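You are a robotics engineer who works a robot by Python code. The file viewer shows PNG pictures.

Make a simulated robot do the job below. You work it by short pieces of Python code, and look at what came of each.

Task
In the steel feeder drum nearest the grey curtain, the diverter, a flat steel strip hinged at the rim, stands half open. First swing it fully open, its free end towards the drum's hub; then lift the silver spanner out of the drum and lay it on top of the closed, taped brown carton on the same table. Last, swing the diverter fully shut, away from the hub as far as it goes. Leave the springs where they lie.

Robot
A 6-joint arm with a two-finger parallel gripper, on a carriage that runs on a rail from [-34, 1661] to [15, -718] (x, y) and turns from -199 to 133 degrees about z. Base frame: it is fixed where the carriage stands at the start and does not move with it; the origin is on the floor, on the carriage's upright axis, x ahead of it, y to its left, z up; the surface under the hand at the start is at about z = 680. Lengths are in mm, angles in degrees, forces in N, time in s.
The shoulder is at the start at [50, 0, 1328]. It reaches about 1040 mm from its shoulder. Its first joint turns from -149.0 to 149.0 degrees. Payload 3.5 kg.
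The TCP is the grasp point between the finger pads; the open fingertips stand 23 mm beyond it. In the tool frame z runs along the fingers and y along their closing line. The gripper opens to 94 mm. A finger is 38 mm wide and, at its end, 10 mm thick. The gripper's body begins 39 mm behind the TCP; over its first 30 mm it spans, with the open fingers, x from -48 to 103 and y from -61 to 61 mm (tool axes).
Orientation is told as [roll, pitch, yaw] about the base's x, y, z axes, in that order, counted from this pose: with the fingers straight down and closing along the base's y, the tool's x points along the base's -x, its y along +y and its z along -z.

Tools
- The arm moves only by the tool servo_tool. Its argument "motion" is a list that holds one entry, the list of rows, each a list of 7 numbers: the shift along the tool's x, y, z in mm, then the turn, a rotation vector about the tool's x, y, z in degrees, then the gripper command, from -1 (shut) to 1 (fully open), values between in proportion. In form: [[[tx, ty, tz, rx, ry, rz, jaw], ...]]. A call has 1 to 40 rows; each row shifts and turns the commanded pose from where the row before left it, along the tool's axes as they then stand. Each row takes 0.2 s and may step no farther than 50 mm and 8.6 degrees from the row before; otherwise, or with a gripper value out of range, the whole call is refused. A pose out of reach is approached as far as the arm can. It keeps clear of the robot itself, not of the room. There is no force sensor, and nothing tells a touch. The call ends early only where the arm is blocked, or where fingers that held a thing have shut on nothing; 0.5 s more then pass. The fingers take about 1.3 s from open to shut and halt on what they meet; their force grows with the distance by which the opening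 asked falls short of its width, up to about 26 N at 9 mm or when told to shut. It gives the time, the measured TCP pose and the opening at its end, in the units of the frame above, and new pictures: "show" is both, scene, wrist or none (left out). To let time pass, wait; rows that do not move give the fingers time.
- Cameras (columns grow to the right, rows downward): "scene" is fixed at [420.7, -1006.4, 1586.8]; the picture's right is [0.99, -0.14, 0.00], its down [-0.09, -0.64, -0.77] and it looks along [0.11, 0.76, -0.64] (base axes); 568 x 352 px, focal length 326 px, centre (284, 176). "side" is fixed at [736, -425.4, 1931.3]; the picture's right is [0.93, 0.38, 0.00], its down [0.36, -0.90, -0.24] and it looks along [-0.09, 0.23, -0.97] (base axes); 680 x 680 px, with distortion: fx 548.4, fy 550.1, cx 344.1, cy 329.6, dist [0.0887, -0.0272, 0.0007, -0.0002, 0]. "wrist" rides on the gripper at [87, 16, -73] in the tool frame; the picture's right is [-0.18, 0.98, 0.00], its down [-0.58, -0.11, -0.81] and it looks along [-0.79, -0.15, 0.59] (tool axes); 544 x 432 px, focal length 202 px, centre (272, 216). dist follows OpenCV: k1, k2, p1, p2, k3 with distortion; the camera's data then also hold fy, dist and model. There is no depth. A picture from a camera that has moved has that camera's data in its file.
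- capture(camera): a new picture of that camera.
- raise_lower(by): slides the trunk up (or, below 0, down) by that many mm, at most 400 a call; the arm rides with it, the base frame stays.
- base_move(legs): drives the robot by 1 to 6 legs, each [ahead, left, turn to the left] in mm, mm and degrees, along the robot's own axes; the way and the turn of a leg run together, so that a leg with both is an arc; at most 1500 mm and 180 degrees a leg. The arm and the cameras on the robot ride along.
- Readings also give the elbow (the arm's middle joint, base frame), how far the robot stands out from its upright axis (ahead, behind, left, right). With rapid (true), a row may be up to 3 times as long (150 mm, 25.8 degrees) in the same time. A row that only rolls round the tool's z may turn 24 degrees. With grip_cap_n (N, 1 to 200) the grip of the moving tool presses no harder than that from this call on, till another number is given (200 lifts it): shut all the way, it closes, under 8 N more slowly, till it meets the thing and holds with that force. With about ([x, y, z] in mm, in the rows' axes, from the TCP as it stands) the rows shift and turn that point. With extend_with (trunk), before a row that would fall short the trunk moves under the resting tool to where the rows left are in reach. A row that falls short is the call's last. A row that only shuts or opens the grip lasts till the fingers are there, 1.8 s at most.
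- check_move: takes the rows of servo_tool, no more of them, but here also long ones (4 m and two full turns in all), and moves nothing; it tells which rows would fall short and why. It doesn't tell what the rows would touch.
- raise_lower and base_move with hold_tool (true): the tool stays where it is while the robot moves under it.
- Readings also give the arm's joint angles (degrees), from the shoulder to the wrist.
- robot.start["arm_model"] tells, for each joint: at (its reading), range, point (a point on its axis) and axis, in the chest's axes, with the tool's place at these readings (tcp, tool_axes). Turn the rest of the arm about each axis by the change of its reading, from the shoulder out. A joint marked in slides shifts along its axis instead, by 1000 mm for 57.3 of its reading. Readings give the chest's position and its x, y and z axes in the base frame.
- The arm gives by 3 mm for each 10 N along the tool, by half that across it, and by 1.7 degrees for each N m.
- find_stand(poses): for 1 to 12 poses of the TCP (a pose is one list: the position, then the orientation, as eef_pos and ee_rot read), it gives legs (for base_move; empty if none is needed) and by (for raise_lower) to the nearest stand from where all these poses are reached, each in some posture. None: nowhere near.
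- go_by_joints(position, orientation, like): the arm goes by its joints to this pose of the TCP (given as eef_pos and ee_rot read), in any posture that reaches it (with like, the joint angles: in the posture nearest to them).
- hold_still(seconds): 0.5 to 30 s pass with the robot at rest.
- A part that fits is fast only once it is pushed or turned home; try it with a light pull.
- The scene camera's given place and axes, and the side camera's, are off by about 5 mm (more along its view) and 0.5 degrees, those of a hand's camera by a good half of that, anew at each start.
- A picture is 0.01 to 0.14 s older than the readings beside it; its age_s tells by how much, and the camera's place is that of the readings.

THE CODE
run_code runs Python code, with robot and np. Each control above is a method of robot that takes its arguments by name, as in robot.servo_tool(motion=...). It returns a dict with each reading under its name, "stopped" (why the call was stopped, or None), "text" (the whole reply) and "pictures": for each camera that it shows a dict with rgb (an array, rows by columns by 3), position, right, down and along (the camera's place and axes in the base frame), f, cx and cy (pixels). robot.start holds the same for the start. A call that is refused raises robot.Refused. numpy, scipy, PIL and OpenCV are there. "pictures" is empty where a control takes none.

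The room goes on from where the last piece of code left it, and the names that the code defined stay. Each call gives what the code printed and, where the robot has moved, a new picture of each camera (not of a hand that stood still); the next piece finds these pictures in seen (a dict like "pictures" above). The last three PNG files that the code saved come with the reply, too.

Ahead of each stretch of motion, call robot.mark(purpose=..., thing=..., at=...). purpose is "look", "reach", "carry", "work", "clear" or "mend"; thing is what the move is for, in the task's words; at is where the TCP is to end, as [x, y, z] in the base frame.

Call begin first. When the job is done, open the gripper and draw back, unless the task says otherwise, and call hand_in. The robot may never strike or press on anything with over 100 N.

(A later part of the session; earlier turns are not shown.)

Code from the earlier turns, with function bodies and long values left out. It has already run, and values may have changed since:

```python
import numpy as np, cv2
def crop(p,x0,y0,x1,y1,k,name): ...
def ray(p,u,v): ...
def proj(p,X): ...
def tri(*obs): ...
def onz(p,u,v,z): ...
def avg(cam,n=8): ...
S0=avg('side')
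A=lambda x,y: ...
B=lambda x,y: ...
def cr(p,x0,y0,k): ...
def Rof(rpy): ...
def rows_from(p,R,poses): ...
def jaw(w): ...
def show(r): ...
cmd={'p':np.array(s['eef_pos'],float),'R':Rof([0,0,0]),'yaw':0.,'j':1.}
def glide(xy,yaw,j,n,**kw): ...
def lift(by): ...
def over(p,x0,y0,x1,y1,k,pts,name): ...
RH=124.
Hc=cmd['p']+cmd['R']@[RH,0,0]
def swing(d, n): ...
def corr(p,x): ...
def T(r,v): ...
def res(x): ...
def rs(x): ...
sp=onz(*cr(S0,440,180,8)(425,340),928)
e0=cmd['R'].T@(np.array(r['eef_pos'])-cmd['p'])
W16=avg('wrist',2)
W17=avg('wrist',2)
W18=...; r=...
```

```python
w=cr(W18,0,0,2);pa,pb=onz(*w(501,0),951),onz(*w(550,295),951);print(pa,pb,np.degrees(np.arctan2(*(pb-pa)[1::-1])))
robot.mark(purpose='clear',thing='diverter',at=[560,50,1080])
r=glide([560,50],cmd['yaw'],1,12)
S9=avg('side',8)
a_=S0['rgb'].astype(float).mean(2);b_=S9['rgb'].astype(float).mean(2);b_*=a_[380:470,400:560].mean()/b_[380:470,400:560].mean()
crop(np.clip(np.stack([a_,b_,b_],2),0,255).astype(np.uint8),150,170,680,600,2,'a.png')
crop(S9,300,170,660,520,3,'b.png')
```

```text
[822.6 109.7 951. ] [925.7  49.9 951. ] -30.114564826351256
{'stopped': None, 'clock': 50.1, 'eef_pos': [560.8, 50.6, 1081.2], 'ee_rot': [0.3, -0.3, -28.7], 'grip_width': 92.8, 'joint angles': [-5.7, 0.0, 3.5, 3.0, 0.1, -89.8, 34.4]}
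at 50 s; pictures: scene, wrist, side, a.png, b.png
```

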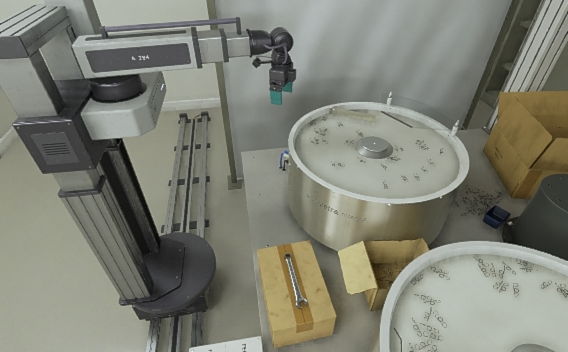

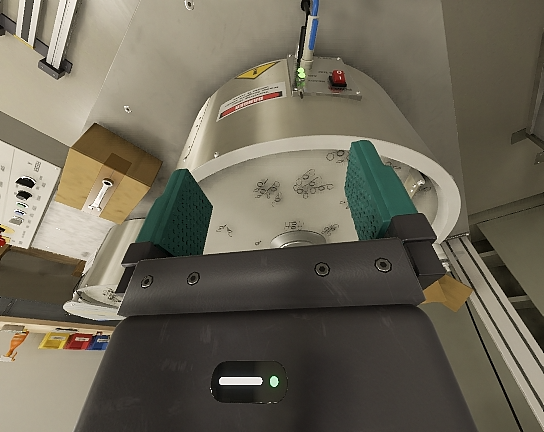

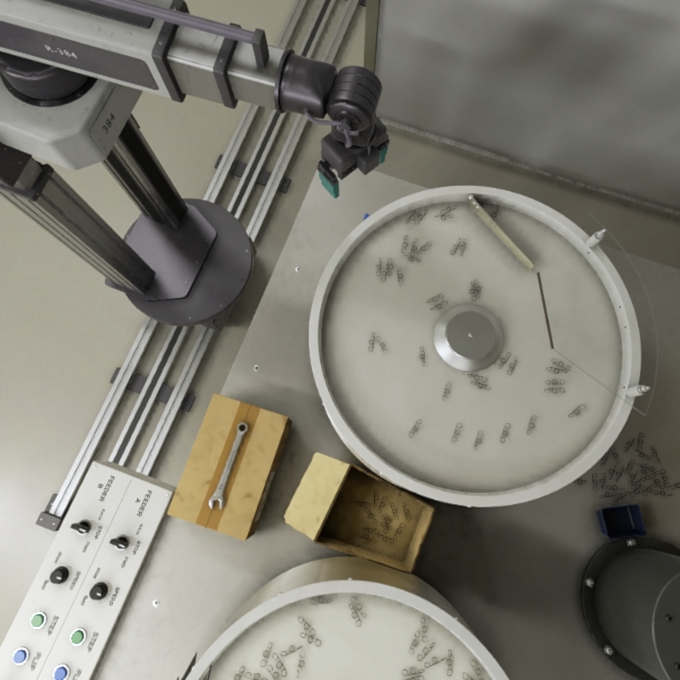

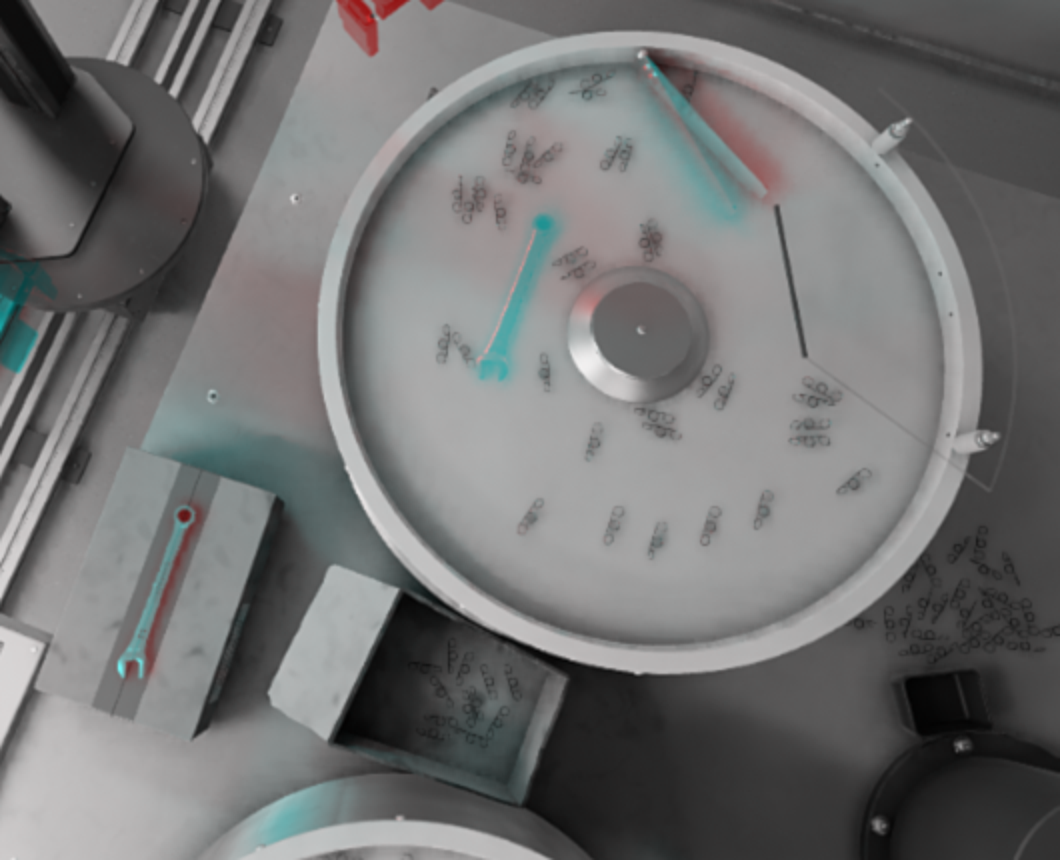

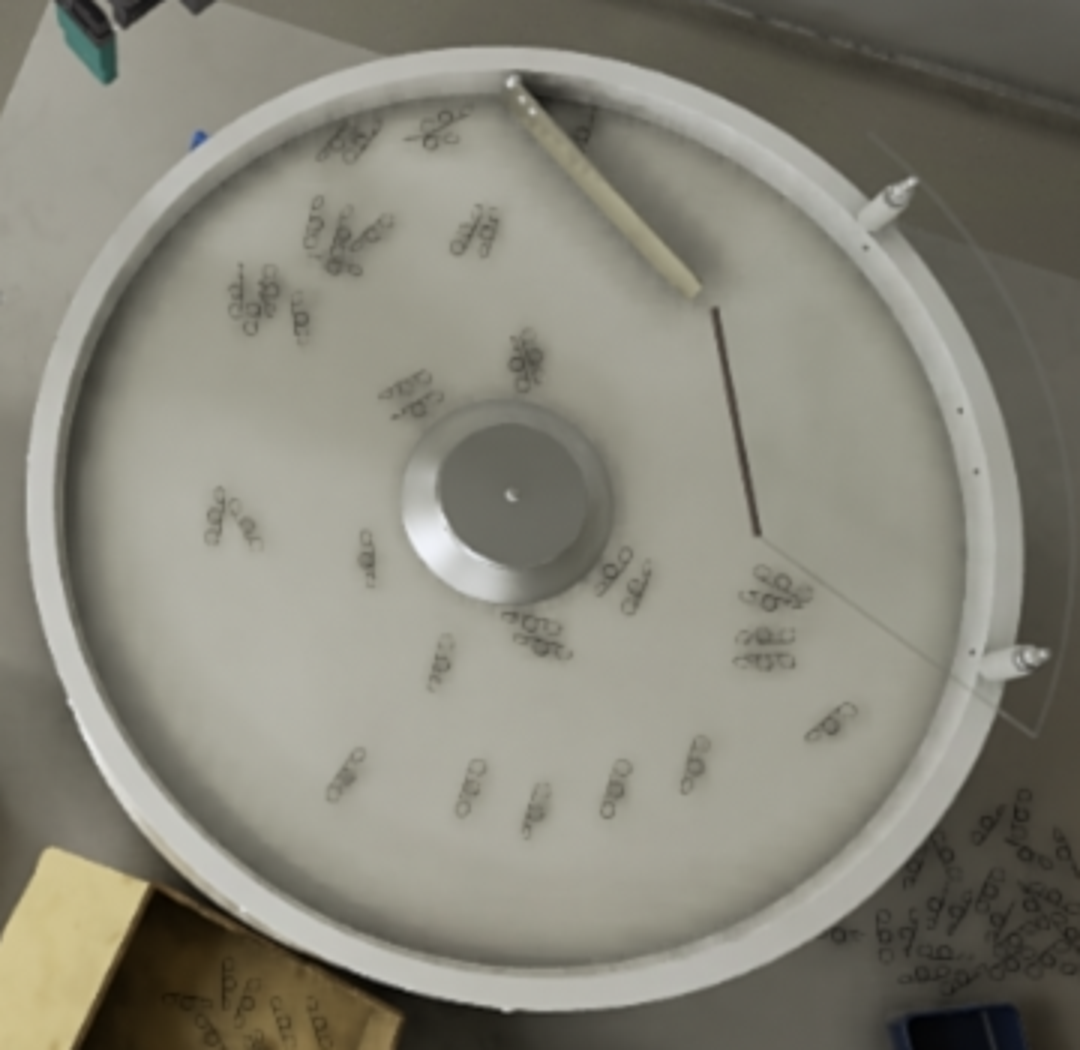

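Request:
hand_in()

```text
Handed in.
```

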